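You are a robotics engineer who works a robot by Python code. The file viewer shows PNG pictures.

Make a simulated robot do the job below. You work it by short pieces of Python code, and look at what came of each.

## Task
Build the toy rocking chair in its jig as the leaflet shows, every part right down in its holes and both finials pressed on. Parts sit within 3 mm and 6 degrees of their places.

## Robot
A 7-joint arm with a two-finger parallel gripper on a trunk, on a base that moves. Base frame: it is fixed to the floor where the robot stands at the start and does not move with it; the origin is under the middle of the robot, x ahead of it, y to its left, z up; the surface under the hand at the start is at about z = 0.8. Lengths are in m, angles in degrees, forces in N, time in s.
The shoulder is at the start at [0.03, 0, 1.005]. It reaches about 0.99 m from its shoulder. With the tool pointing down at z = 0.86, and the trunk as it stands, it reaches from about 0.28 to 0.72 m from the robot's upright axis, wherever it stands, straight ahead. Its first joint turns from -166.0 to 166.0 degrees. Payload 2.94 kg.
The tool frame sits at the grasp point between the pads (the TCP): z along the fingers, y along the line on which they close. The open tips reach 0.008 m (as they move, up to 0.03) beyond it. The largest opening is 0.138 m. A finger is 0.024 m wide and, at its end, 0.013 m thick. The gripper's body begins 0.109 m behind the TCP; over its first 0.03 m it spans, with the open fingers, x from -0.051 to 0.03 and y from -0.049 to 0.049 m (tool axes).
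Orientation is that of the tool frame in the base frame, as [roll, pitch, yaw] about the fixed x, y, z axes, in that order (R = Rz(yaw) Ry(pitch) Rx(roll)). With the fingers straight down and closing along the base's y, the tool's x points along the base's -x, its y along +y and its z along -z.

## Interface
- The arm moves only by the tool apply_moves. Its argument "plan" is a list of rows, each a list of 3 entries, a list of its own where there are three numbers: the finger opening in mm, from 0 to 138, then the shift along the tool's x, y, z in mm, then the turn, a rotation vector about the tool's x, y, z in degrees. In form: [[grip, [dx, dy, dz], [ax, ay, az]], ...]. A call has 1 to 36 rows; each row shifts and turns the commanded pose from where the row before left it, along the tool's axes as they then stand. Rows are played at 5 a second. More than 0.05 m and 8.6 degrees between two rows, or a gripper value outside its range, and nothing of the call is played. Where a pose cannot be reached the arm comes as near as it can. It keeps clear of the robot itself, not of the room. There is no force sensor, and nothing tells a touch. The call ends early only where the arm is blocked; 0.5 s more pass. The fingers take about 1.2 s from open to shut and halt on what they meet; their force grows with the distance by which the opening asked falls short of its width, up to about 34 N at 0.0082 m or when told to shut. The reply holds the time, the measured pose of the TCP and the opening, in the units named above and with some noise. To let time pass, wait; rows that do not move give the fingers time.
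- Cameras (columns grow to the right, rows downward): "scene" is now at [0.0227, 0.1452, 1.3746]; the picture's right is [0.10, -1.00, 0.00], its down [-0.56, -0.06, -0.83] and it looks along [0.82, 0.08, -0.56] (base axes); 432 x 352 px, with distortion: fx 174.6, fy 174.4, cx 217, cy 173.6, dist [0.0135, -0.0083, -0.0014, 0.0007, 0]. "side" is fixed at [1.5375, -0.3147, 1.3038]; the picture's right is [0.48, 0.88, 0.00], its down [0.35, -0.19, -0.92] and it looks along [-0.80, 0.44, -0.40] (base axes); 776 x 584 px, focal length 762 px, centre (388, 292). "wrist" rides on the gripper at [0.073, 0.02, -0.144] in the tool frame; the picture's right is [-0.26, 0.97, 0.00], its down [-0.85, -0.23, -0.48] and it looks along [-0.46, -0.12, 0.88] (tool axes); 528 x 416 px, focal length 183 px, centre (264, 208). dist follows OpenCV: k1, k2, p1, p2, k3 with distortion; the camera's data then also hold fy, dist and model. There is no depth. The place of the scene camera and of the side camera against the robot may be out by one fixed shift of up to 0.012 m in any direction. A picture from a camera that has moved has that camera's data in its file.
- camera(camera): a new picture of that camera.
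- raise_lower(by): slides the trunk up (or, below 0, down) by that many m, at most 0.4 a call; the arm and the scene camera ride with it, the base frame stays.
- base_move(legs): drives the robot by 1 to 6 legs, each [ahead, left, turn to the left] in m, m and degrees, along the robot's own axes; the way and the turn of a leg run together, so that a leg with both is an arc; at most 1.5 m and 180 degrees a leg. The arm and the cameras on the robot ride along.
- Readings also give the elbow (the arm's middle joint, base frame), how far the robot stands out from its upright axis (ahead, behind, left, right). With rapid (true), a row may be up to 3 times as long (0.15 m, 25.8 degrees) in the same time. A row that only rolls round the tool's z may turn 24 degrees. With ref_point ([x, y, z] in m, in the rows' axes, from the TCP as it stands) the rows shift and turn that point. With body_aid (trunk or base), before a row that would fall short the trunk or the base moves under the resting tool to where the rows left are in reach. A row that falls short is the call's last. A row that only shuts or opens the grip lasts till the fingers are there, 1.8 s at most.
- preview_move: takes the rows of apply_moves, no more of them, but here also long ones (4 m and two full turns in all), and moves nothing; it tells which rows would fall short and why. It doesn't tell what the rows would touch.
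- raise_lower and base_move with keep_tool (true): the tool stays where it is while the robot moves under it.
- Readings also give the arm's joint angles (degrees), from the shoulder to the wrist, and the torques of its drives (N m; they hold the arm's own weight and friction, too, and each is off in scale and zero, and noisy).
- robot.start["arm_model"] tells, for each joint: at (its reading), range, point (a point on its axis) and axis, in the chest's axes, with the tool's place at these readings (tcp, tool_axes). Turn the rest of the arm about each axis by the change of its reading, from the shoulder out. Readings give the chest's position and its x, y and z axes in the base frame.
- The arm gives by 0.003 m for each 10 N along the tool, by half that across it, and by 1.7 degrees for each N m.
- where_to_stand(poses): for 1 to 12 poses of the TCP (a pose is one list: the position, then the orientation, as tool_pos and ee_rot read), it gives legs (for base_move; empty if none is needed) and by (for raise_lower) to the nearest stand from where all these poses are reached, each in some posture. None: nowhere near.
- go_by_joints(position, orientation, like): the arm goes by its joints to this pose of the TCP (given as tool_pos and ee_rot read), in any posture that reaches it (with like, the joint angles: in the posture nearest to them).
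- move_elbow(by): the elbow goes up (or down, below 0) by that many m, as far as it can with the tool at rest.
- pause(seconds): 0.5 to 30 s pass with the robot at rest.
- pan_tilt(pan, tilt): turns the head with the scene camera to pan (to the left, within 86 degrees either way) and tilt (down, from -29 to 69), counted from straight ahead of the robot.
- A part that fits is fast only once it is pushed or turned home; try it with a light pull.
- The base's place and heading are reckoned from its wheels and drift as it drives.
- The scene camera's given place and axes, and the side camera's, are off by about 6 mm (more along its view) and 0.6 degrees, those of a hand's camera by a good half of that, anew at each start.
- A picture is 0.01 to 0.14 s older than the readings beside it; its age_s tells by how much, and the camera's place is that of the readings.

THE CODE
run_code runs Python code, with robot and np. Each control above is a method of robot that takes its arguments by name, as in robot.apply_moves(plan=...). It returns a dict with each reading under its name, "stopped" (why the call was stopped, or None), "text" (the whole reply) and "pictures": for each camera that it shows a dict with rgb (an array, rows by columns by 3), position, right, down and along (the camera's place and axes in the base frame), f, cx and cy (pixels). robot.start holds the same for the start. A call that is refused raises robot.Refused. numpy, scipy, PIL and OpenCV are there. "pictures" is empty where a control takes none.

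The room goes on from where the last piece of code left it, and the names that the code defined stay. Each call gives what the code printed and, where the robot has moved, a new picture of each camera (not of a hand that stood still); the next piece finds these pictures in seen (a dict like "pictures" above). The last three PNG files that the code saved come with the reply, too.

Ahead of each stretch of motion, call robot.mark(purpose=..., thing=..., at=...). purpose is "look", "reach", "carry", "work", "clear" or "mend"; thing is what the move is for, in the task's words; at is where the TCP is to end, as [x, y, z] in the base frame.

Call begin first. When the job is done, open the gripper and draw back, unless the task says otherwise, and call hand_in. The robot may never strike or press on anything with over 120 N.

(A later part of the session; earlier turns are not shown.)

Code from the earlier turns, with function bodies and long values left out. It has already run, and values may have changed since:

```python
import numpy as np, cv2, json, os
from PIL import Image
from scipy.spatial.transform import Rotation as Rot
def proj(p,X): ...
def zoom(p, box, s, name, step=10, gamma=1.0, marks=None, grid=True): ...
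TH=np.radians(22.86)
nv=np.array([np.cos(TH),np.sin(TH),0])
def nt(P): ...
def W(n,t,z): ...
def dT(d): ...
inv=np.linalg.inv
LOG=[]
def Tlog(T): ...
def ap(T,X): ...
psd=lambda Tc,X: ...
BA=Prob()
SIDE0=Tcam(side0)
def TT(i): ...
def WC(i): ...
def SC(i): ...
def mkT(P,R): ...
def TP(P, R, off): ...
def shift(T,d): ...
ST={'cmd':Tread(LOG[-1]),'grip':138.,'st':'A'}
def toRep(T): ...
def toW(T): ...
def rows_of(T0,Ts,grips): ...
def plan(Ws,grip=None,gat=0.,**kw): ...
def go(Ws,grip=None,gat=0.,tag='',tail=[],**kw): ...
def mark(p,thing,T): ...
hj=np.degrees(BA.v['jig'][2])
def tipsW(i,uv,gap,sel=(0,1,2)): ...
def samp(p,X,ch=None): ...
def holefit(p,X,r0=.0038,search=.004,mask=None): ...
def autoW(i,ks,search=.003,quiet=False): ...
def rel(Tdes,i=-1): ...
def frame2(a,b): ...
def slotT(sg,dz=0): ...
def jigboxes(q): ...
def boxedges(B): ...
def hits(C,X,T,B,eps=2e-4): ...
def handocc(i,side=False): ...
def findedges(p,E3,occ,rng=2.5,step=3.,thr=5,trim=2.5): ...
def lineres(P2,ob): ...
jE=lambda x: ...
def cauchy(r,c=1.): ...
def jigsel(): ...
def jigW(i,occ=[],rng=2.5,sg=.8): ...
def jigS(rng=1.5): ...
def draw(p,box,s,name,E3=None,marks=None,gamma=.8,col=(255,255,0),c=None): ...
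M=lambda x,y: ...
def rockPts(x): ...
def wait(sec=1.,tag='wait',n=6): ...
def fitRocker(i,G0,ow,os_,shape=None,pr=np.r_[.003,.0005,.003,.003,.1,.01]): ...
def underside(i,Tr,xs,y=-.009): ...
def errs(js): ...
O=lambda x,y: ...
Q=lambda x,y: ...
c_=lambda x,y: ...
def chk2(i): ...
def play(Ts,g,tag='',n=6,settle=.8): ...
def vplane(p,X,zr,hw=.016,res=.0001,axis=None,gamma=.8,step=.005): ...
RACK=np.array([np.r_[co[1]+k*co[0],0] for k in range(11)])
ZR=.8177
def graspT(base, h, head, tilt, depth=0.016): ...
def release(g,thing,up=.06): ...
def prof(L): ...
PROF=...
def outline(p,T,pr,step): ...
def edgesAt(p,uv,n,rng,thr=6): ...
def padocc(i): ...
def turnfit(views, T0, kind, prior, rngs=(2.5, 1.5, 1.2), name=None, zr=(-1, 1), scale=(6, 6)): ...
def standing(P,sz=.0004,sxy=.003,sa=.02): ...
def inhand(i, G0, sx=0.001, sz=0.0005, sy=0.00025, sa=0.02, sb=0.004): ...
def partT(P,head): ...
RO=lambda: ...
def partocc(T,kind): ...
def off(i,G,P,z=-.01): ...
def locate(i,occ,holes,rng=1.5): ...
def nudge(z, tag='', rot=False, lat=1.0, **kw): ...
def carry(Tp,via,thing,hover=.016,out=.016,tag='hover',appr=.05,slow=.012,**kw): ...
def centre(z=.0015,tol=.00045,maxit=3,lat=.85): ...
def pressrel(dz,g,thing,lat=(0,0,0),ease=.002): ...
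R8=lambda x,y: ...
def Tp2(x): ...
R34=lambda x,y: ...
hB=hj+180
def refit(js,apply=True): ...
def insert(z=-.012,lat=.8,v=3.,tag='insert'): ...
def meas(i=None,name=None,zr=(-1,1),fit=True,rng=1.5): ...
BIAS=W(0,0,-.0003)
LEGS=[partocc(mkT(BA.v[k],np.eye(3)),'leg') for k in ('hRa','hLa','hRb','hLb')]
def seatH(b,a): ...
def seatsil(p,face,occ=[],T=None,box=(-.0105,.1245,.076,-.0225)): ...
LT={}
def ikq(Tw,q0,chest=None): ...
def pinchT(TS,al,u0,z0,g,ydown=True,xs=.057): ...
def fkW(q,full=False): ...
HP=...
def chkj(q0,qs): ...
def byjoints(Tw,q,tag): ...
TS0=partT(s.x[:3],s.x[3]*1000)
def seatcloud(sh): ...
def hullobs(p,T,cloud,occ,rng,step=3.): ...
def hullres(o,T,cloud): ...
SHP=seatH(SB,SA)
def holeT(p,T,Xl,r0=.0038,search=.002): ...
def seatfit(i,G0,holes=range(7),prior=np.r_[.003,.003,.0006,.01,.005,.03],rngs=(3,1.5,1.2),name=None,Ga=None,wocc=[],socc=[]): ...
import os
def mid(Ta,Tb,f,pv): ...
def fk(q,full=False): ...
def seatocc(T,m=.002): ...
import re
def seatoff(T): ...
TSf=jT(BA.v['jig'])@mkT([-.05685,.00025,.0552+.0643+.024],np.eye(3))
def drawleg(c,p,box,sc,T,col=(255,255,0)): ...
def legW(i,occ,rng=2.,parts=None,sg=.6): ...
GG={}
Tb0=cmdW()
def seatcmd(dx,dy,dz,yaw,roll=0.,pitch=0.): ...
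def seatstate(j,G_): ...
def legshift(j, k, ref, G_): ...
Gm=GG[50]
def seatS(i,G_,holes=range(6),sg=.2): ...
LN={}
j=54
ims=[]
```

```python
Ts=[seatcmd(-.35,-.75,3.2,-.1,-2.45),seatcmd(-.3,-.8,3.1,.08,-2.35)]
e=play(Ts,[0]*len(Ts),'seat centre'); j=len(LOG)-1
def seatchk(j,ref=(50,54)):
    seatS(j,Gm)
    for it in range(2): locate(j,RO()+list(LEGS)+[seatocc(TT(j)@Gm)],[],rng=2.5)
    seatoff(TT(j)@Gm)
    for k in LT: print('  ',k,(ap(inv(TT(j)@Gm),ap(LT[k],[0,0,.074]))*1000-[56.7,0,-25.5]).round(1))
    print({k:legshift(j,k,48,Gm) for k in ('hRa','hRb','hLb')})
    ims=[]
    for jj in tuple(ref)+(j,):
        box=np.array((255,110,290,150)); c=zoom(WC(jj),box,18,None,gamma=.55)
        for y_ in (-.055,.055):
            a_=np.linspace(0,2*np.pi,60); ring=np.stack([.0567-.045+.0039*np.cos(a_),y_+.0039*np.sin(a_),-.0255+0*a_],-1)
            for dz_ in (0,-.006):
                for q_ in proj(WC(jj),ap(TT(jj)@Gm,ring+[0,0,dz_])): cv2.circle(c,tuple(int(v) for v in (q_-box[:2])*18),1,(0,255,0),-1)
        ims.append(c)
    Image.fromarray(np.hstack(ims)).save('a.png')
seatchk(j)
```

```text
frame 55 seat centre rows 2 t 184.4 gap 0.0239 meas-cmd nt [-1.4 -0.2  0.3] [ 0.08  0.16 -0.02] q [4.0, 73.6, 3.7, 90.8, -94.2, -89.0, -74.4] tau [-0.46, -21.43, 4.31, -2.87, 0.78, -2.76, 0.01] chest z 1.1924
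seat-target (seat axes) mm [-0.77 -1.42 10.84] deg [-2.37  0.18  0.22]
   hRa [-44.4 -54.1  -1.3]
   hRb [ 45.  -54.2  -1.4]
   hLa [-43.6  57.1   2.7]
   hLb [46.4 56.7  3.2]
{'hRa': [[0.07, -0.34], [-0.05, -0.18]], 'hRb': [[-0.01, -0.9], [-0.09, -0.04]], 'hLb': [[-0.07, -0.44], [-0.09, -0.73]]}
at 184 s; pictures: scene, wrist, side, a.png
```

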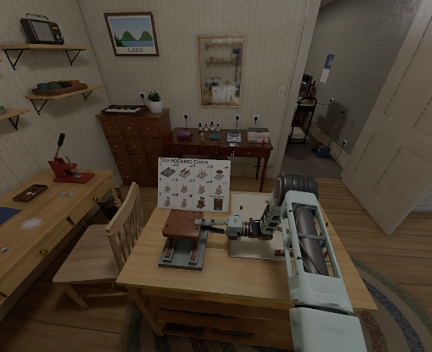

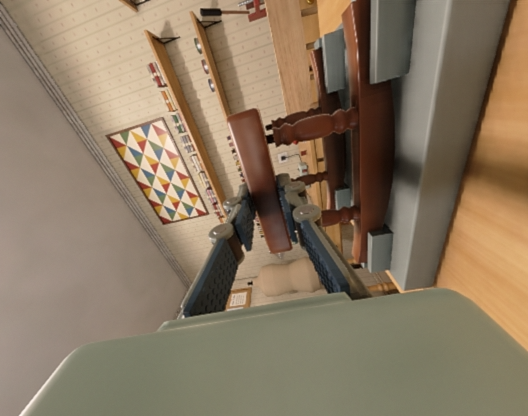

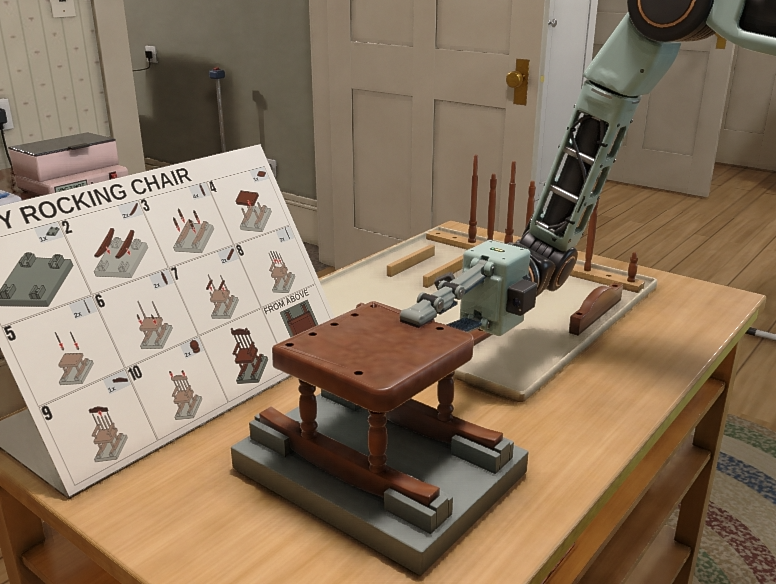

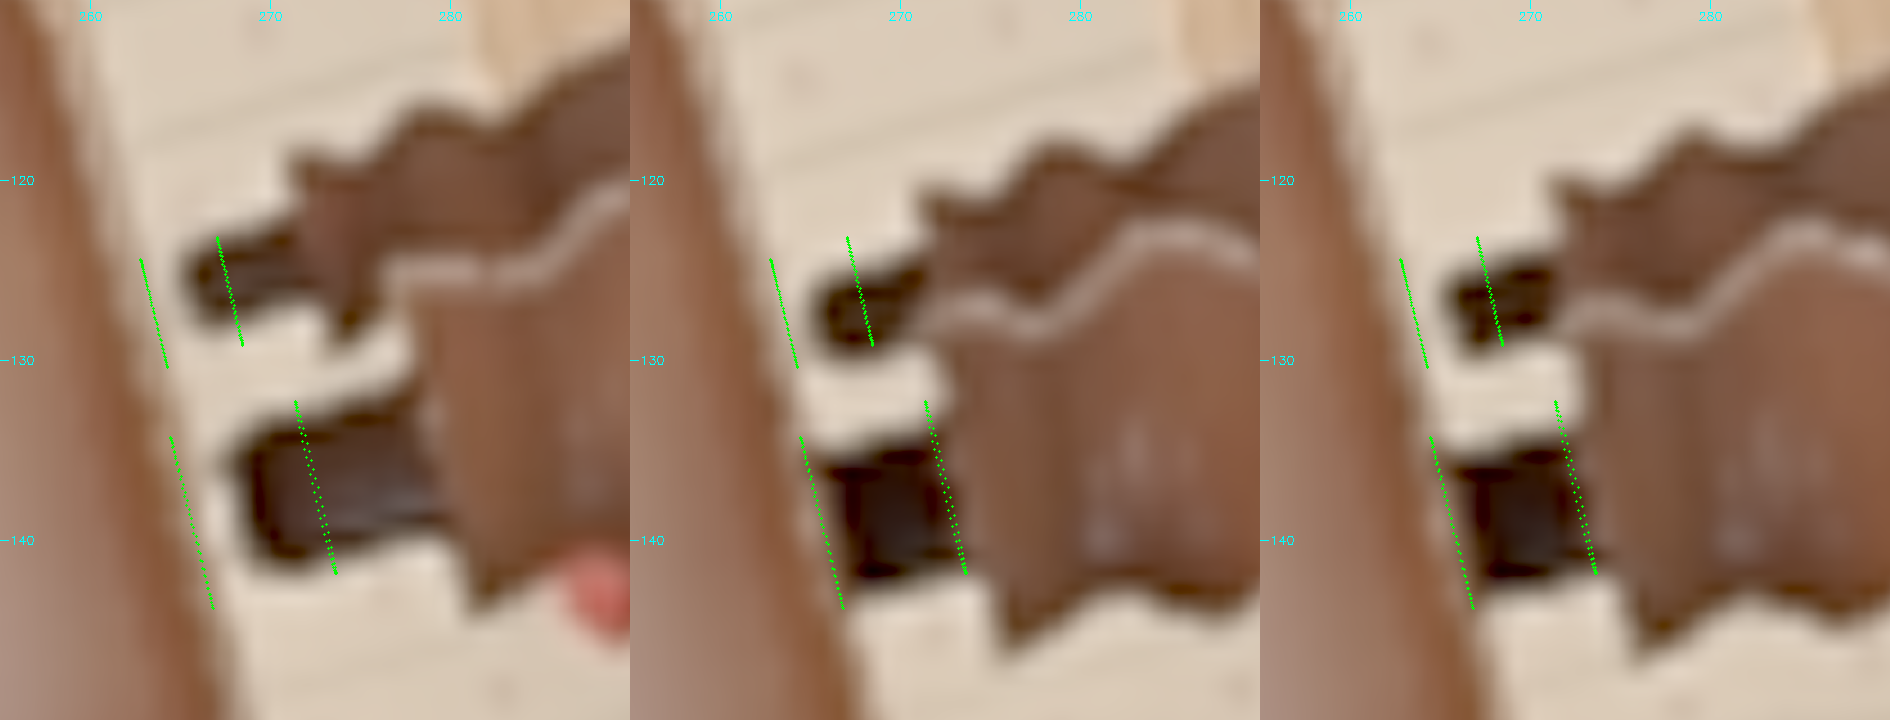

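```python
mark('work','seat',shift(Tb0,[0,0,-.005]))
Ts=[seatcmd(-.3,-.8,3.0,.05,-1.9),seatcmd(-.3,-.8,2.8,.05,-1.4),seatcmd(-.3,-.8,2.6,.05,-.9),seatcmd(-.3,-.8,2.4,.05,-.4),seatcmd(-.3,-.8,2.2,.05,0)]
e=play(Ts,[0]*len(Ts),'seat level'); j=len(LOG)-1
seatchk(j,(51,55))
```

```text
frame 56 seat level rows 5 t 186.6 gap 0.0239 meas-cmd nt [-0.7 -0.4  0.3] [ 0.01  0.3  -0.05] q [3.5, 72.0, 3.0, 92.3, -94.2, -87.4, -74.3] tau [-0.53, -21.17, 3.88, -2.93, 0.76, -2.73, 0.04] chest z 1.1924
seat-target (seat axes) mm [ 0.19 -1.13  7.75] deg [-0.11  0.26  0.17]
   hRa [-45.3 -54.5   3.8]
   hRb [ 44.  -54.5   3.9]
   hLa [-44.6  56.8   3.5]
   hLb [45.4 56.5  4.2]
{'hRa': [[0.07, -0.28], [-0.02, -0.02]], 'hRb': [[-0.01, -0.78], [-0.08, 0.58]], 'hLb': [[-0.07, -0.26], [-0.18, -0.38]]}
at 187 s; pictures: scene, wrist, side, a.png
```

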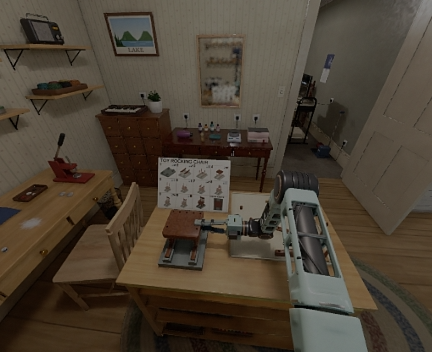

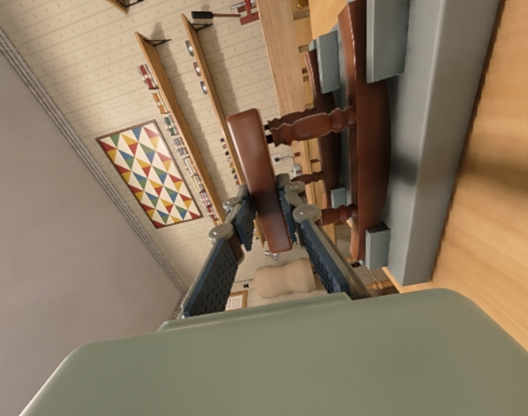

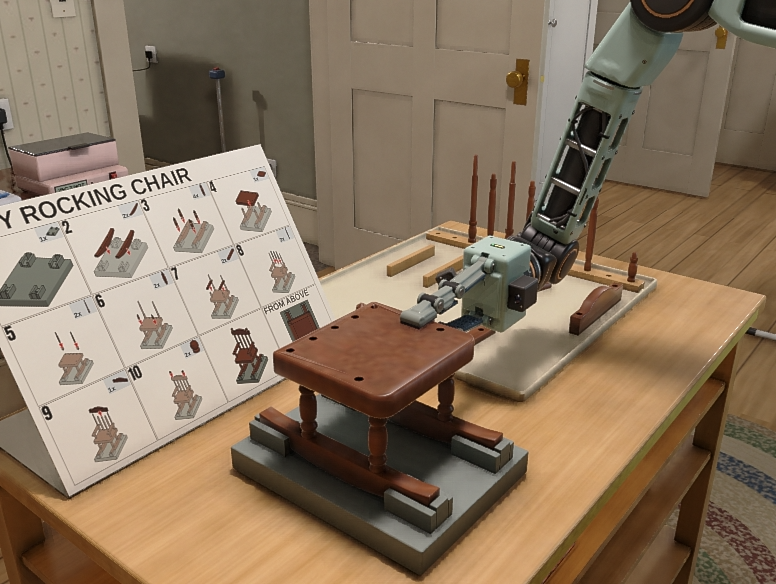

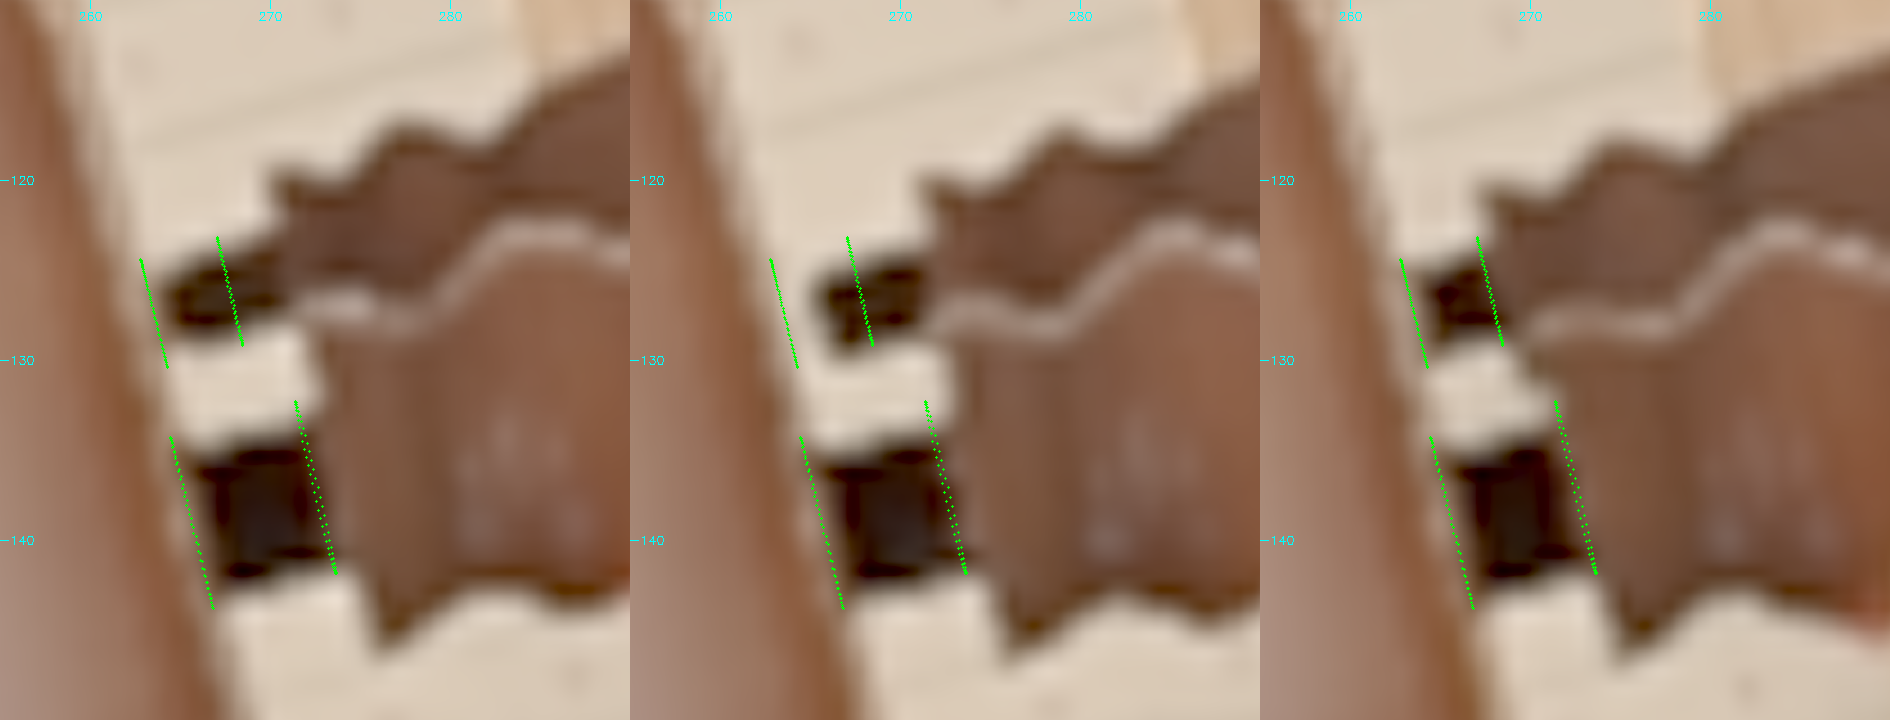

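```python
Ts=[seatcmd(-.4,-.6,1.,0,0),seatcmd(-.4,-.3,-.8,0,.05),seatcmd(-.4,-.1,-2.6,0,.1),seatcmd(-.4,0,-4.4,0,.3),seatcmd(-.4,0,-6.,0,.6),seatcmd(-.4,0,-7.,0,.9)]
e=play(Ts,[0]*len(Ts),'seat down'); j=len(LOG)-1
seatchk(j,(55,56))
```

```text
frame 57 seat down rows 6 t 188.8 gap 0.0239 meas-cmd nt [ 0.3 -0.1  2.9] [-0.86  0.13 -0.02] q [3.5, 72.8, 2.9, 91.6, -94.2, -87.3, -74.3] tau [-0.79, -18.85, 1.58, -1.84, 0.16, -0.74, -0.01] chest z 1.1924
seat-target (seat axes) mm [ 0.5  -0.55  1.74] deg [-0.04  0.07  0.15]
   hRa [-45.6 -55.1  10. ]
   hRb [ 43.7 -55.1   9.8]
   hLa [-45.   56.2   9.6]
   hLb [45.1 55.9  9.9]
{'hRa': [[0.07, 0.09], [-0.07, 0.37]], 'hRb': [[-0.01, -0.47], [-0.08, 0.59]], 'hLb': [[-0.07, -0.3], [nan, nan]]}
at 189 s; pictures: scene, wrist, side, a.png
```

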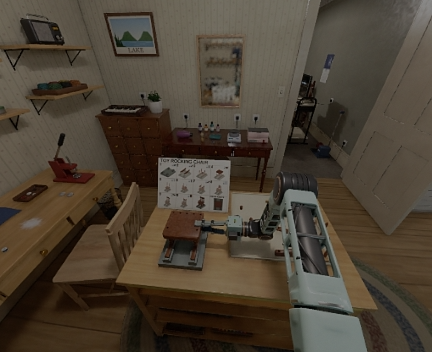

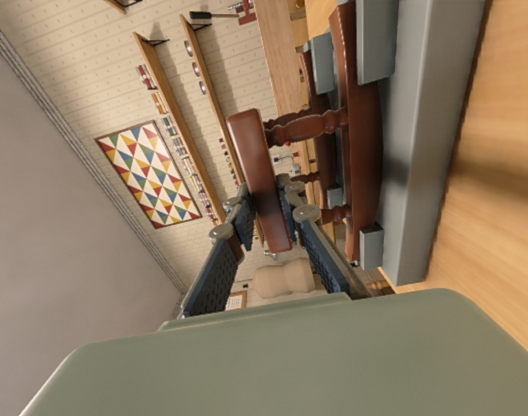

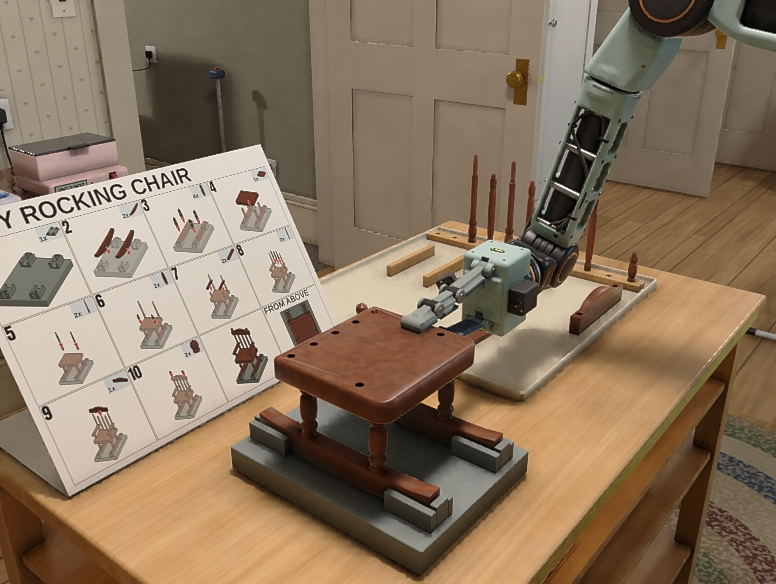

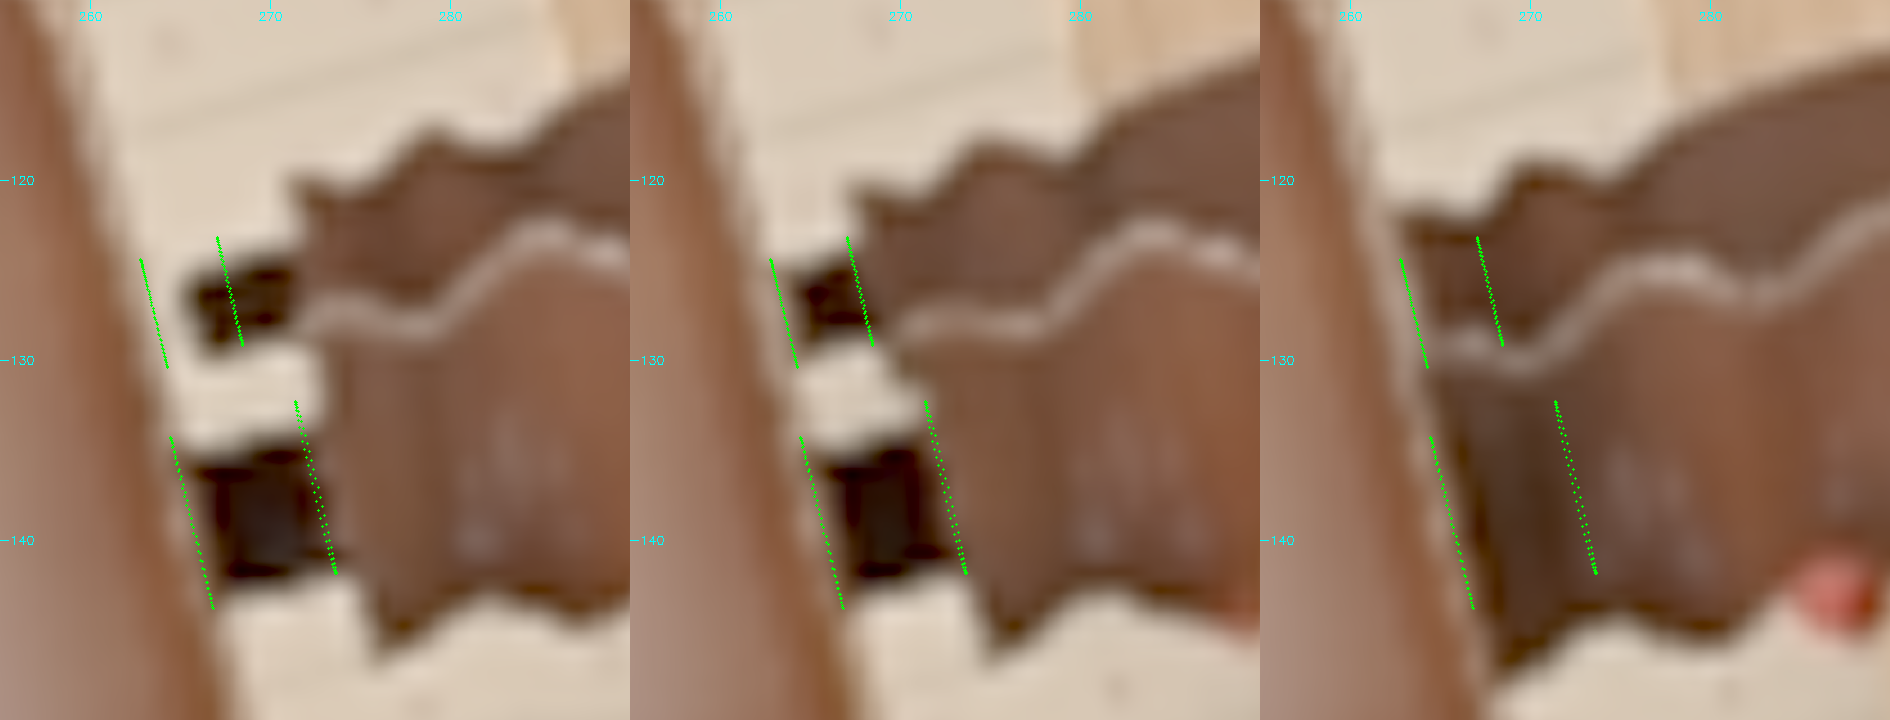

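```python
for kind in ('post','spin','arm'):
    z_,r_=PROF[kind]; print(kind,' '.join('%d:%.1f'%(zz,2000*np.interp(zz/1000,z_,r_)) for zz in range(-8,int(z_[-1]*1000),4)))
print({k:(nt(RACK[k])*1000).round(1) for k in range(len(RACK))} if not isinstance(RACK,dict) else {k:(nt(v)*1000).round(1) for k,v in RACK.items()}, ZR)
print([k for k in BA.v if not re.match(r'f\d',k)])
print('shoulder',nt(fkW(np.array(ST['r']['joint angles']),True)[1][1]))
print(hj,hB,TH)
```

```text
post -8:7.0 -4:7.0 0:14.0 4:13.0 8:12.3 12:13.6 16:14.1 20:14.3 24:13.9 28:13.2 32:11.6 36:14.0 40:10.0 44:10.0 48:10.0 52:10.0 56:10.0 60:10.0 64:10.0 68:10.0 72:10.0 76:10.0 80:10.0 84:10.0 88:10.0 92:10.0 96:10.0 100:10.0 104:10.0 108:10.0 112:10.0 116:10.0 120:10.0 124:10.0 128:7.0 132:7.0 136:7.0 140:7.0 144:7.0 148:7.0 152:7.0 156:7.0 160:7.0
spin -8:7.0 -4:7.0 0:10.8 4:10.8 8:10.8 12:9.9 16:9.0 20:9.7 24:10.4 28:10.6 32:10.8 36:10.9 40:11.1 44:11.3 48:11.5 52:11.6 56:11.8 60:12.0 64:11.8 68:11.7 72:11.5 76:11.4 80:11.2 84:11.0 88:10.9 92:10.7 96:10.6 100:10.4 104:9.7 108:9.0 112:9.9 116:10.8 120:10.8 124:10.8 128:7.0 132:7.0
arm -8:7.0 -4:7.0 0:12.0 4:11.1 8:10.7 12:12.0 16:12.6 20:12.9 24:12.4 28:11.6 32:10.0 36:12.0 40:7.0 44:7.0
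{0: array([509.8, 256.7,   0. ]), 1: array([547.8, 257.5,   0. ]), 2: array([585.7, 258.3,   0. ]), 3: array([623.7, 259.1,   0. ]), 4: array([661.6, 259.9,   0. ]), 5: array([699.6, 260.7,   0. ]), 6: array([737.6, 261.4,   0. ]), 7: array([775.5, 262.2,   0. ]), 8: array([813.5, 263. ,   0. ]), 9: array([851.4, 263.8,   0. ]), 10: array([889.4, 264.6,   0. ])} 0.8177
['he', 'side', 'pad', 'stS', 'stA', 'stB', 's_armN', 's_armF', 's_b0', 's_b1', 's_b2', 's_b3', 's_b4', 'r1a', 'r1b', 'r2a', 'r2b', 'a1s', 'a1b', 'a2s', 'a2b', 'c_a', 'p2', 'p3', 'p4', 'p5', 'p8', 'p0', 'p1', 'c_b', 'jig', 'kn', 'dz3', 'dz4', 'dz5', 'dz6', 'dz8', 'hRa', 'hRb', 'hLa', 'hLb']
shoulder [ 1.35351242 -0.01877211  1.19248542]
23.20812555851437 203.20812555851438 0.3989822670059037
at 189 s; pictures: none, as the robot has not moved
```

```python
Trel=toW(seatcmd(-.4,0,-4.0,0,0)); Tback=shift(Trel@mkT([0,0,-.065],np.eye(3)),[0,0,.012])
def rk(k): return np.r_[(RACK[k]+nv*.0005)[:2],ZR]
hN=np.degrees(TH)+180+1.2
Tg=graspT(rk(4),.075,hN-10,15); Tpre=Tg@mkT([0,0,-.125],np.eye(3))
q0,_=ikq(Tback,np.array(ST['r']['joint angles'])); q1,e1=ikq(Tpre,np.array([32,53,0,77,0,41,-29.])); q2,e2=ikq(Tg,q1)
print(q0.round(0),q1.round(0),e1,q2.round(0),e2)
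for s_ in np.linspace(0,1,11):
    T_=fkW(q0+(q1-q0)*s_); P_=np.array([nt(p) for p in ap(T_,HP)]); print('%.1f'%s_,'tcp',nt(T_[:3,3]).round(3),'tips z %.3f t %.3f n %.3f'%(P_[:4,2].min(),P_[:4,1].min(),P_[:4,0].min()),'min z %.3f'%P_[:,2].min())
```

```text
[  9.  71.  -0.  92. -99. -92. -73.] [ 24.  52.   1.  60.   4.  54. -17.] 0.0011189560372826266 [ 24.  68.   0.  49.   5.  49. -17.] 0.0007100973223872487
0.0 tcp [ 0.875 -0.217  0.948] tips z 0.908 t -0.248 n 0.861 min z 0.897
0.1 tcp [ 0.775 -0.185  0.925] tips z 0.879 t -0.225 n 0.750 min z 0.879
0.2 tcp [ 0.682 -0.122  0.917] tips z 0.869 t -0.165 n 0.646 min z 0.869
0.3 tcp [ 0.61  -0.038  0.923] tips z 0.874 t -0.076 n 0.566 min z 0.874
0.4 tcp [0.567 0.056 0.936] tips z 0.886 t 0.030 n 0.519 min z 0.886
0.5 tcp [0.554 0.147 0.952] tips z 0.901 t 0.126 n 0.506 min z 0.901
0.6 tcp [0.566 0.221 0.966] tips z 0.914 t 0.197 n 0.517 min z 0.914
0.7 tcp [0.596 0.27  0.976] tips z 0.925 t 0.242 n 0.551 min z 0.925
0.8 tcp [0.632 0.291 0.986] tips z 0.938 t 0.259 n 0.596 min z 0.938
0.9 tcp [0.668 0.284 1.001] tips z 0.959 t 0.249 n 0.642 min z 0.959
1.0 tcp [0.697 0.254 1.026] tips z 0.993 t 0.214 n 0.669 min z 0.993
at 189 s; pictures: none, as the robot has not moved
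```

```python
HD=np.array([(x,y,z) for x in (-.015,.015) for y in (-.04,0,.04) for z in (.03,0,-.04,-.08)]+[(x,y,z) for x in (-.051,0,.05,.095) for y in (-.049,0,.049) for z in (-.11,-.145,-.18)])
def clear(T_,pegs={2:.162,3:.134,4:.162,5:.134,6:.048,8:.134,10:.048},chair=.95):
    P_=np.array([nt(p) for p in ap(T_,HD)]); out={}
    out['rack']=min(np.min(np.hypot(np.hypot(P_[:,0]-nt(RACK[k])[0],P_[:,1]-nt(RACK[k])[1]),np.maximum(0,P_[:,2]-ZR-h))) for k,h in pegs.items())
    dn=np.maximum(0,(P_[:,0]-(.655-(P_[:,2]-.802)*.57))*.87); out['leaf']=np.min(np.sqrt(dn**2+np.maximum(0,P_[:,1]+.171)**2+np.maximum(0,P_[:,2]-1.065)**2))
    out['chair']=np.min(np.sqrt(np.maximum(0,abs(P_[:,0]-.875)-.07)**2+np.maximum(0,abs(P_[:,1]+.3615)-.078)**2+np.maximum(0,P_[:,2]-chair)**2))
    out['z']=P_[:,2].min(); return out
def chkpath(Ts_,**kw):
    c=[clear(T_,**kw) for T_ in Ts_]; return {k:round(float(min(x[k] for x in c)),3) for k in c[0]}
Tpre=Tg@mkT([0,0,-.14],np.eye(3)); q1,e1=ikq(Tpre,np.array([32,53,0,77,0,41,-29.]))
for dz in (.06,.1,.14,.18):
  for dn in (0,.06):
    for rz in (0,-25):
        Tq=shift(Tback,W(dn,.04,dz)); Tq=TP(ap(Tq,[0,0,-.2]),Rot.from_euler('z',rz,degrees=True).as_matrix()@Tq[:3,:3],[0,0,-.2])
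        qq,ee=ikq(Tq,q0); print(dz,dn,rz,qq.round(0),chkpath([fkW(qq+(q1-qq)*s_) for s_ in np.linspace(0,1,31)]))
```

```text
0.06 0 0 [  13.   63.   -1.   96. -103.  -95.  -69.] {'rack': 0.005, 'leaf': 0.104, 'chair': 0.079, 'z': 0.928}
0.06 0 -25 [ 14.  61.   0. 102. -80. -86. -74.] {'rack': 0.004, 'leaf': 0.109, 'chair': 0.093, 'z': 0.922}
0.06 0.06 0 [  14.   59.   -1.  108. -105.  -94.  -78.] {'rack': 0.007, 'leaf': 0.131, 'chair': 0.079, 'z': 0.897}
0.06 0.06 -25 [ 15.  58.  -0. 114. -81. -88. -82.] {'rack': 0.002, 'leaf': 0.14, 'chair': 0.092, 'z': 0.895}
0.1 0 0 [  13.   57.   -1.   99. -103.  -95.  -67.] {'rack': 0.007, 'leaf': 0.116, 'chair': 0.096, 'z': 0.967}
0.1 0 -25 [ 14.  55.   0. 105. -80. -85. -71.] {'rack': 0.006, 'leaf': 0.123, 'chair': 0.108, 'z': 0.957}
0.1 0.06 0 [  14.   53.   -1.  111. -105.  -94.  -75.] {'rack': 0.012, 'leaf': 0.145, 'chair': 0.094, 'z': 0.937}
0.1 0.06 -25 [ 15.  52.  -0. 117. -81. -88. -79.] {'rack': 0.003, 'leaf': 0.154, 'chair': 0.107, 'z': 0.932}
0.14 0 0 [  13.   52.   -1.  101. -103.  -96.  -64.] {'rack': 0.015, 'leaf': 0.129, 'chair': 0.121, 'z': 0.989}
0.14 0 -25 [ 13.  49.   0. 107. -80. -85. -67.] {'rack': 0.006, 'leaf': 0.138, 'chair': 0.134, 'z': 0.978}
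0.14 0.06 0 [  14.   47.   -1.  113. -105.  -95.  -71.] {'rack': 0.018, 'leaf': 0.158, 'chair': 0.118, 'z': 0.979}
0.14 0.06 -25 [ 15.  45.  -1. 119. -81. -87. -75.] {'rack': 0.009, 'leaf': 0.168, 'chair': 0.133, 'z': 0.966}
0.18 0 0 [  13.   47.   -1.  102. -102.  -97.  -60.] {'rack': 0.021, 'leaf': 0.144, 'chair': 0.152, 'z': 0.996}
0.18 0 -25 [ 13.  44.  -0. 109. -81. -84. -63.] {'rack': 0.012, 'leaf': 0.153, 'chair': 0.165, 'z': 0.991}
0.18 0.06 0 [  14.   42.   -1.  115. -105.  -96.  -67.] {'rack': 0.021, 'leaf': 0.171, 'chair': 0.146, 'z': 0.992}
0.18 0.06 -25 [ 15.  39.  -1. 121. -82. -87. -70.] {'rack': 0.014, 'leaf': 0.182, 'chair': 0.165, 'z': 0.985}
at 189 s; pictures: none, as the robot has not moved
```

```python
for dz in (.07,.11):
  Tq=shift(Tback,W(0,.03,dz)); qq,ee=ikq(Tq,q0)
  for dt,dze in ((-.06,.02),(-.09,.02),(-.12,.02),(-.09,.04)):
    Te=shift(Tpre,W(.01,dt,dze)); qe,_=ikq(Te,q1); print(dz,dt,dze,qe.round(0),chkpath([fkW(qq+(qe-qq)*s_) for s_ in np.linspace(0,1,31)]))
```

```text
0.07 -0.06 0.02 [ 19.  43.   0.  70.   3.  52. -12.] {'rack': 0.029, 'leaf': 0.1, 'chair': 0.072, 'z': 0.944}
0.07 -0.09 0.02 [17. 42. -0. 73.  3. 51. -9.] {'rack': 0.041, 'leaf': 0.098, 'chair': 0.072, 'z': 0.945}
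0.07 -0.12 0.02 [14. 41. -0. 75.  2. 49. -6.] {'rack': 0.053, 'leaf': 0.094, 'chair': 0.072, 'z': 0.946}
0.07 -0.09 0.04 [17. 41. -0. 71.  3. 53. -9.] {'rack': 0.053, 'leaf': 0.099, 'chair': 0.072, 'z': 0.947}
0.11 -0.06 0.02 [ 19.  43.   0.  70.   3.  52. -12.] {'rack': 0.037, 'leaf': 0.113, 'chair': 0.093, 'z': 0.983}
0.11 -0.09 0.02 [17. 42. -0. 73.  3. 51. -9.] {'rack': 0.048, 'leaf': 0.11, 'chair': 0.092, 'z': 0.984}
0.11 -0.12 0.02 [14. 41. -0. 75.  2. 49. -6.] {'rack': 0.058, 'leaf': 0.108, 'chair': 0.092, 'z': 0.984}
0.11 -0.09 0.04 [17. 41. -0. 71.  3. 53. -9.] {'rack': 0.063, 'leaf': 0.111, 'chair': 0.092, 'z': 0.987}
at 189 s; pictures: none, as the robot has not moved
```

```python
Tq=shift(Tback,W(0,.03,.09))
mark('clear','seat',Tq)
Tr_=toRep(Trel); rows=rows_of(ST['cmd'],[Tr_,Tr_],[0,42]); robot.apply_moves(plan=rows); ST['cmd']=Tr_; ST['grip']=42
e=go([Trel@mkT([0,0,-.055],np.eye(3)),Tq],tag='seat clear',blend=.02,v=35,acc=9,vend=16)
j=len(LOG)-1; TS=TT(57)@Gm
for k in range(7):
    h=holeT(SC(j),TS,SHP[k],search=.002); print(k,((h['X']-SHP[k])*1000).round(2),round(h['rms'],2))
```

```text
frame 58 seat clear rows 8 t 192.3 gap 0.0415 meas-cmd nt [-1.  -0.2  1.2] [ 0.03  0.08 -0.05] q [10.9, 58.6, -1.6, 98.2, -101.4, -95.3, -67.7] tau [-0.69, -19.1, 1.9, -3.11, 0.61, -1.63, 0.06] chest z 1.1924
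0 [-0.02 -0.41  0.  ] 0.08
1 [ 0.06 -0.18  0.  ] 0.13
2 [-0.03 -0.36  0.  ] 0.11
3 [-0.02 -0.31  0.  ] 0.11
4 [ 0.05 -0.29  0.  ] 0.11
5 [ 0.05 -0.26  0.  ] 0.11
6 [-2.28 -1.17  0.  ] 0.21
at 192 s; pictures: scene, wrist, side
```

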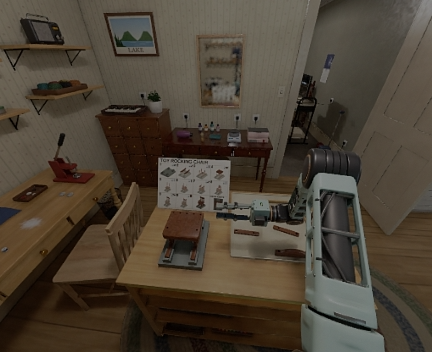

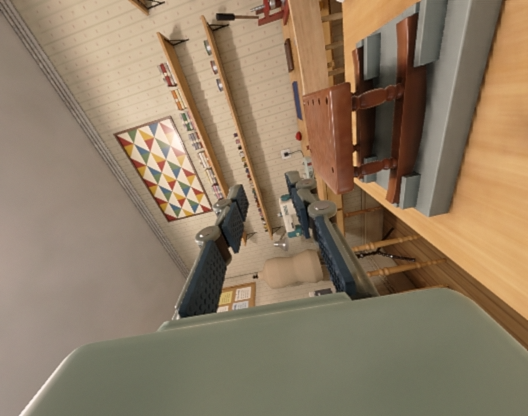

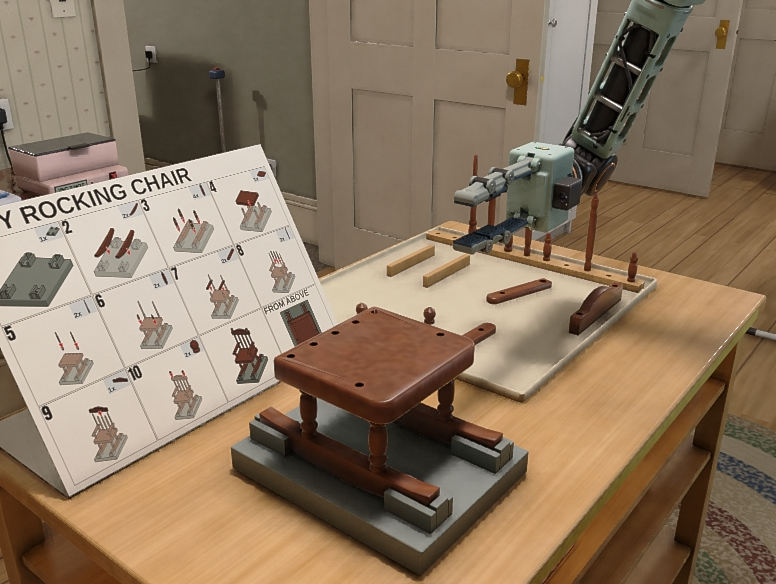

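```python
Te=shift(Tpre,W(.01,-.09,.03)); qs=np.array(ST['r']['joint angles']); qe,_=ikq(Te,q1)
print(chkpath([fkW(qs+(qe-qs)*s_) for s_ in np.linspace(0,1,31)]))
mark('reach','back post',Tg)
e=byjoints(Te,qe,'to rack')
zoom(SC(58),(345,295,400,325),20,'a.png',step=5,gamma=.7);
```

```text
{'rack': 0.054, 'leaf': 0.103, 'chair': 0.082, 'z': 0.967}
None 
frame 59 to rack t 196.8 meas-cmd [-0.6 -0.1 -0.1] [ 0.29  0.16 -0.14] q [17.4, 41.2, 1.0, 72.7, 1.5, 51.1, -8.4] chest [1.2408, 0.4648, 1.1947]
at 197 s; pictures: scene, wrist, side, a.png
```

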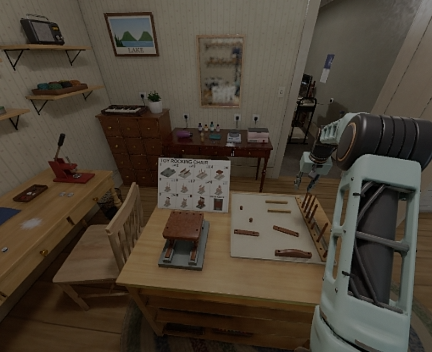

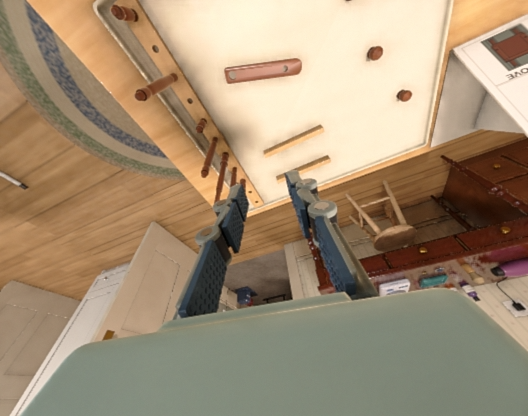

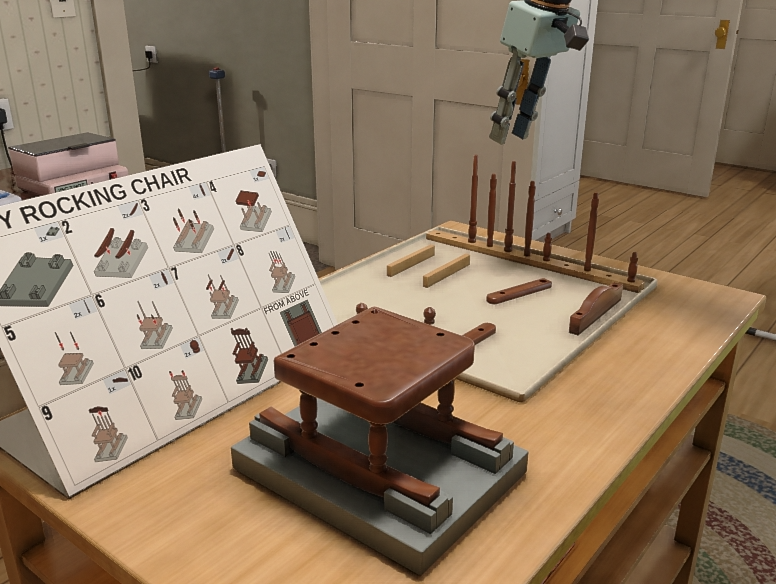

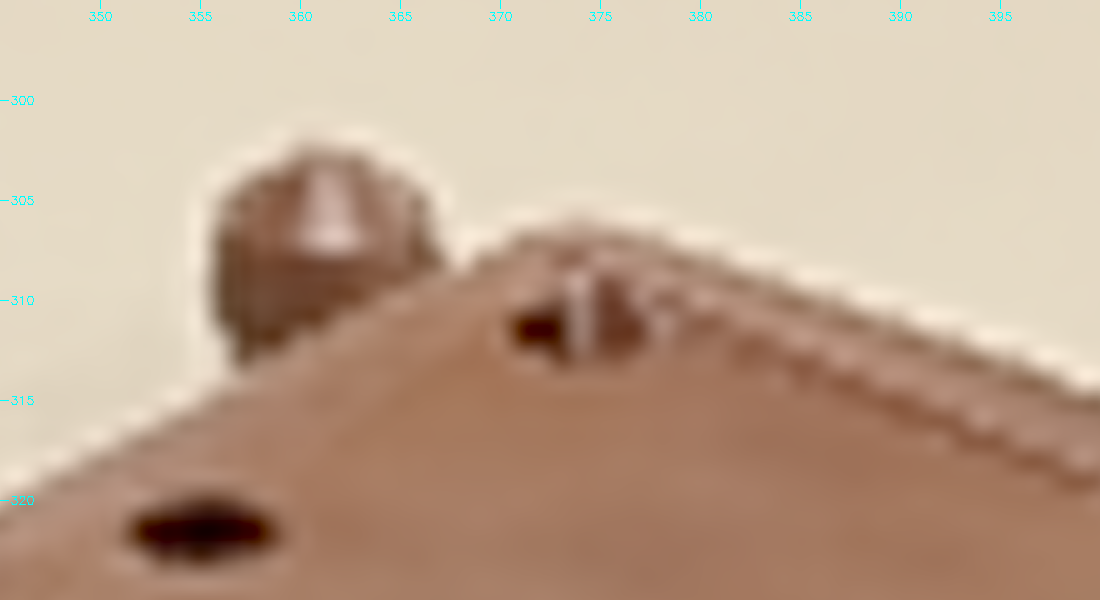

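```python
cand=[]
for jj in range(0,47):
    if 'w' not in LOG[jj] or LOG[jj]['w'] is None: continue
    try: p=WC(jj)
    except Exception: continue
    X=ap(TS0,SHP[6]); u=proj(p,X); d=np.linalg.norm(p['position']-X); el=np.degrees(np.arcsin((p['position'][2]-X[2])/d))
    if 10<u[0]<518 and 10<u[1]<280 and (X-p['position'])@np.array(p['along'])>0 and not hits(p['position'],X[None],*handocc(jj))[0]: cand.append((round(d,3),jj,round(el)))
cand.sort(); print(cand[:10])
ims=[]
for d,jj,el in cand[:4]:
    u=proj(WC(jj),ap(TS0,SHP[6])); ims.append(zoom(WC(jj),(u[0]-16,u[1]-16,u[0]+16,u[1]+16),14,None,gamma=.7)[:430,:430])
u=proj(WC(58),ap(TS,SHP[6])); ims.append(zoom(WC(58),(u[0]-16,u[1]-16,u[0]+16,u[1]+16),14,None,gamma=.7)[:430,:430])
ims2=[]
for jj in (45,48,49,50,55):
    T_=TS0 if jj<47 else TT(jj)@Gm; u=proj(SC(jj),ap(T_,SHP[6])); ims2.append(zoom(SC(jj),(u[0]-16,u[1]-16,u[0]+16,u[1]+16),14,None,gamma=.7)[:430,:430])
Image.fromarray(np.vstack([np.hstack(ims),np.hstack(ims2)])).save('a.png')
```

```text
[(np.float64(0.178), 46, 11), (np.float64(0.232), 45, 26), (np.float64(0.234), 4, 28), (np.float64(0.26), 3, 38), (np.float64(0.536), 33, 53), (np.float64(0.635), 31, 42)]
at 197 s; pictures: none, as the robot has not moved
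```

View /tmp/a.png

```text
The path /tmp/a.png does not exist. Please provide a valid path.
```

```python
print(os.getcwd()); Image.fromarray(np.vstack([np.hstack(ims),np.hstack(ims2)])[:, :2000]).save('b.png')
```

```text
/workdir/runs/start0
at 197 s; pictures: b.png
```

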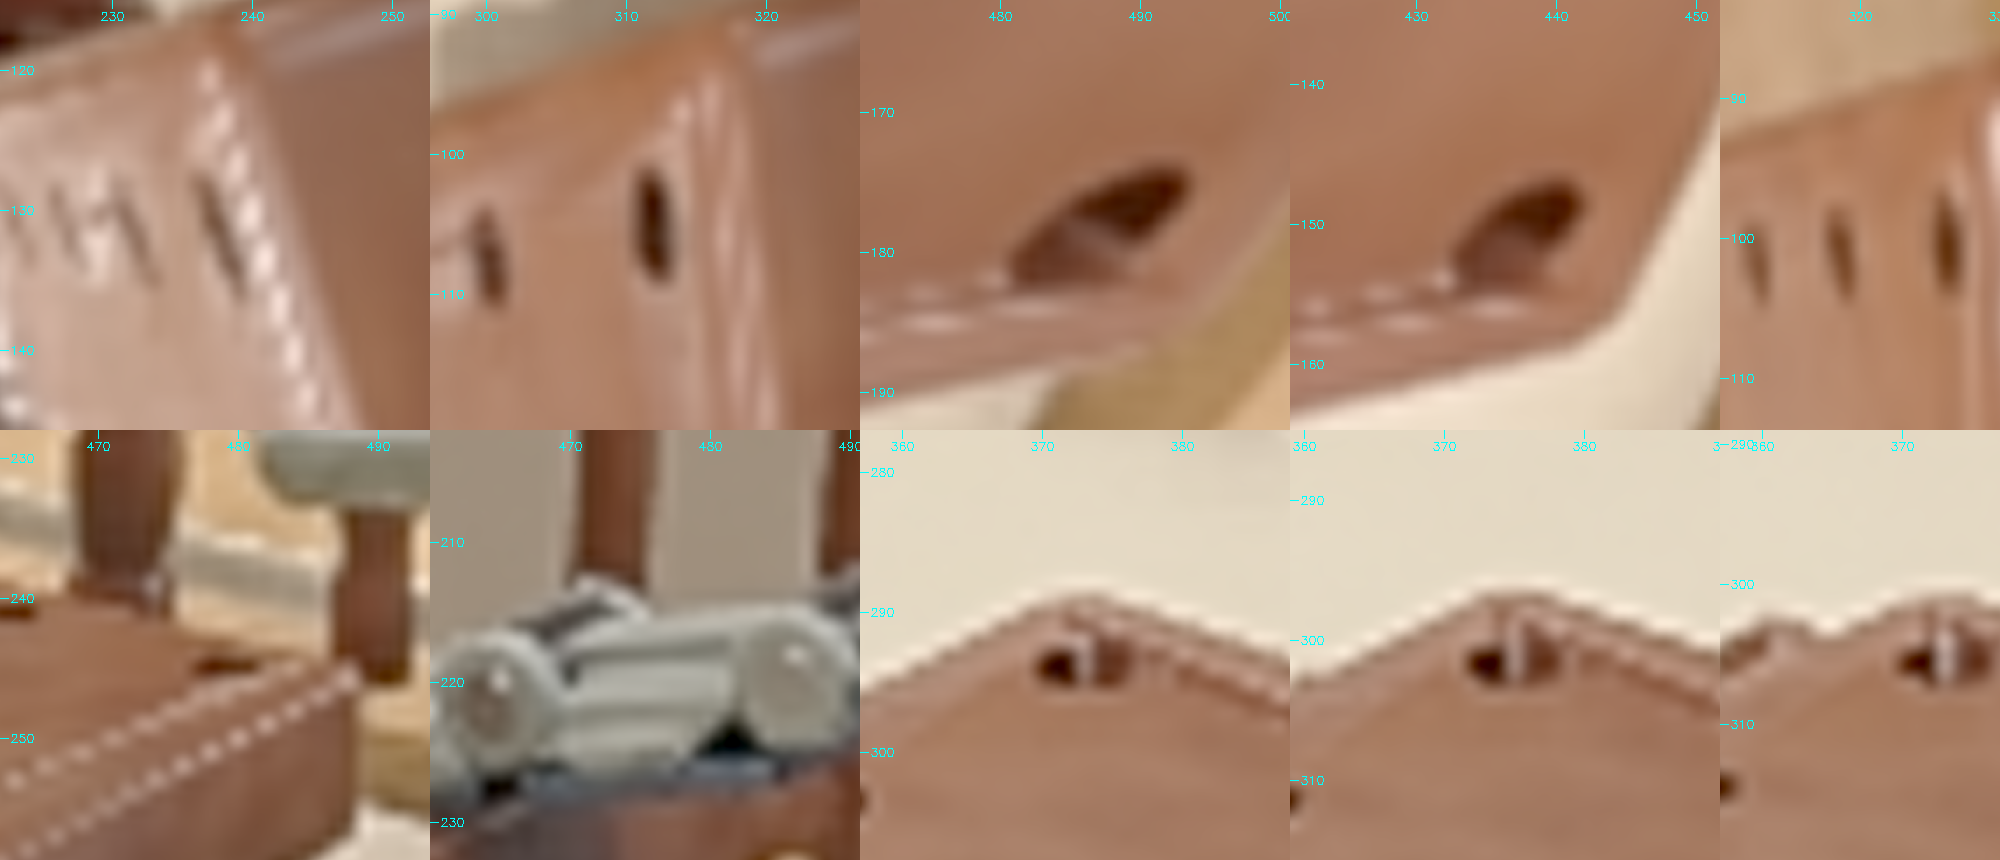

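```python
i=59
autoW(i,['a1s','a1b'],search=.003); BA.solve(['f%d'%i]); autoW(i,['a1s','a1b'],search=.002); print((BA.v['f59']*1000).round(1))
KIND={2:'post',3:'spin',4:'post',5:'spin',6:'arm',8:'spin',10:'arm'}
PEG={k:partT(rk(k),0) for k in KIND}
def pegfit(i,k,name=None,left=None,sxy=.001):
    left=KIND if left is None else left
    oc=[partocc(PEG[k2],KIND[k2]) for k2 in left if k2!=k]
    T_=turnfit([(WC(i),[handocc(i)]+oc,np.eye(4)),(SC(i),[handocc(i,True)]+oc,np.eye(4))],PEG[k],KIND[k],standing(rk(k),sxy=sxy),rngs=(3,1.5,1.2),name=name,zr=(.003,1))
    print(k,'base',(nt(T_[:3,3]-rk(k))*1000).round(1),'axis',np.degrees(nt(T_[:3,2])[:2]).round(2)); return T_
for k in (8,10,4): PEG[k]=pegfit(i,k,name='a.png' if k==4 else None)
```

```text
59 a1s [-1.1 -0.5] d 8.0 rms 0.15 36
59 a1b [2.8 8.6] d 6.9 rms 0.19 20
59 a1s [-0.4 -0.8] d 8.0 rms 0.16 36
a1b none
[ 0.6  0.2  0.3 -0.1  0.5 -0. ]
turnfit n [77, 131] sd [0.33 0.4  0.31 3.92 3.11] bias px [-0.18  0.05]
8 base [ 0.3  0.4 -0.4] axis [-0.05 -0.08]
turnfit n [42, 49] sd [0.22 0.34 0.3  9.48 6.78] bias px [-0.06  0.09]
10 base [0.6 0.  0.2] axis [-0.5 -0.3]
turnfit n [60, 151] sd [0.57 0.4  0.31 4.59 6.39] bias px [-0.15  0.08]
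4 base [0.3 0.1 0.1] axis [ 0.07 -0.14]
at 197 s; pictures: a.png
```

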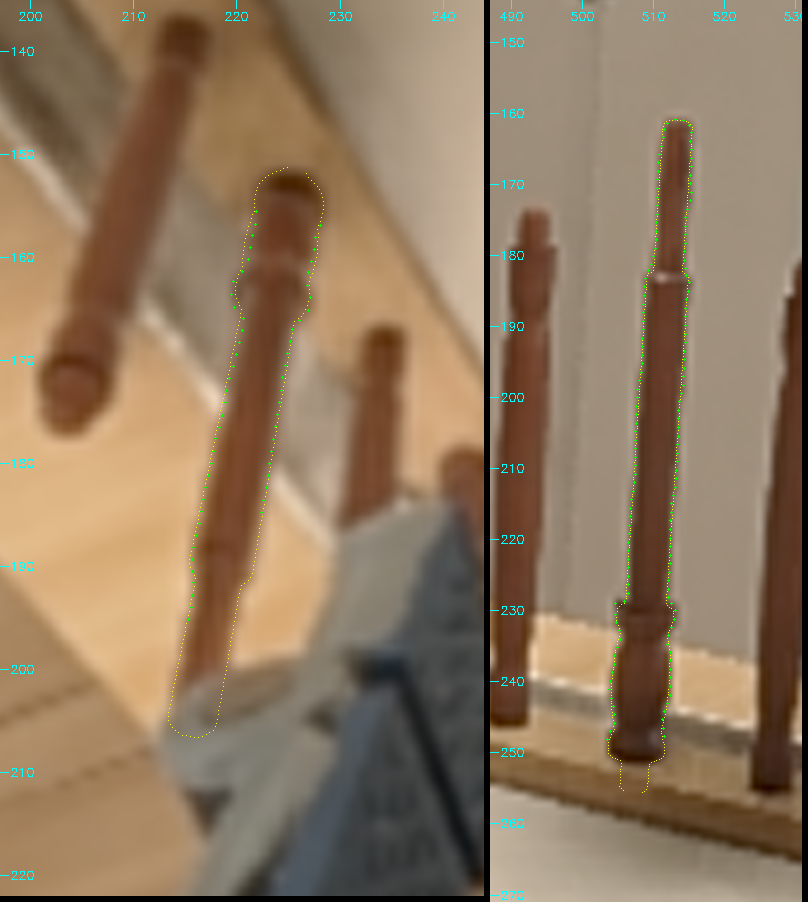

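```python
BA.f.pop(('w',59,'a1b'),None); BA.solve(['f59'])
PB=PEG[4][:3,3].copy(); PB[2]=ZR
Tg=shift(graspT(PB,.080,hN-2,16),-BIAS); Ws=[Tg@mkT([0,0,-.135],np.eye(3)),Tg]
print(ikq(Tg,q2)); Ts,g=plan(Ws,34,blend=.04,v=32,acc=12,vend=5); print(chkpath([toW(T_) for T_ in Ts[:6]]),len(Ts))
mark('reach','back post',Tg)
e=go(Ws,34,blend=.04,v=32,acc=12,vend=5,tail=[34,0],tag='grip post1')
i=len(LOG)-1
G0_=inv(TT(i))@PEG[4]; print((G0_[:3,3]*1000).round(1))
oc=[partocc(PEG[k2],KIND[k2]) for k2 in KIND if k2!=4]
G1=turnfit([(WC(i),[padocc(i)]+oc,TT(i)),(SC(i),[padocc(i)]+oc,TT(i))],G0_,'post',inhand(i,G0_),name='a.png',zr=(.003,1)); print((Tlog(inv(G0_)@G1)*1000).round(1))
```

```text
(array([ 25.16474961,  67.33199291,   1.49597667,  50.0197464 ,   6.78009222,  48.2118131 , -27.76448716]), np.float64(0.000277363336257031))
{'rack': 0.006, 'leaf': 0.337, 'chair': 0.432, 'z': 0.963} 12
frame 60 grip post1 rows 14 t 201.0 gap 0.0108 meas-cmd nt [-0.3  0.6  0.3] [-0.02  0.18 -0.1 ] q [26.6, 67.5, 4.8, 49.5, 2.9, 48.3, -25.9] tau [-0.77, -24.17, 1.29, -7.73, 0.14, -0.46, 0.03] chest z 1.1947
[22.8  0.5 90.2]
turnfit n [49, 46] sd [0.35 0.23 0.41 2.8  6.92] bias px [0.02 0.05]
[-0.7  0.4  0.2 -8.3  5.3 -0. ]
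at 201 s; pictures: scene, wrist, side, a.png
```

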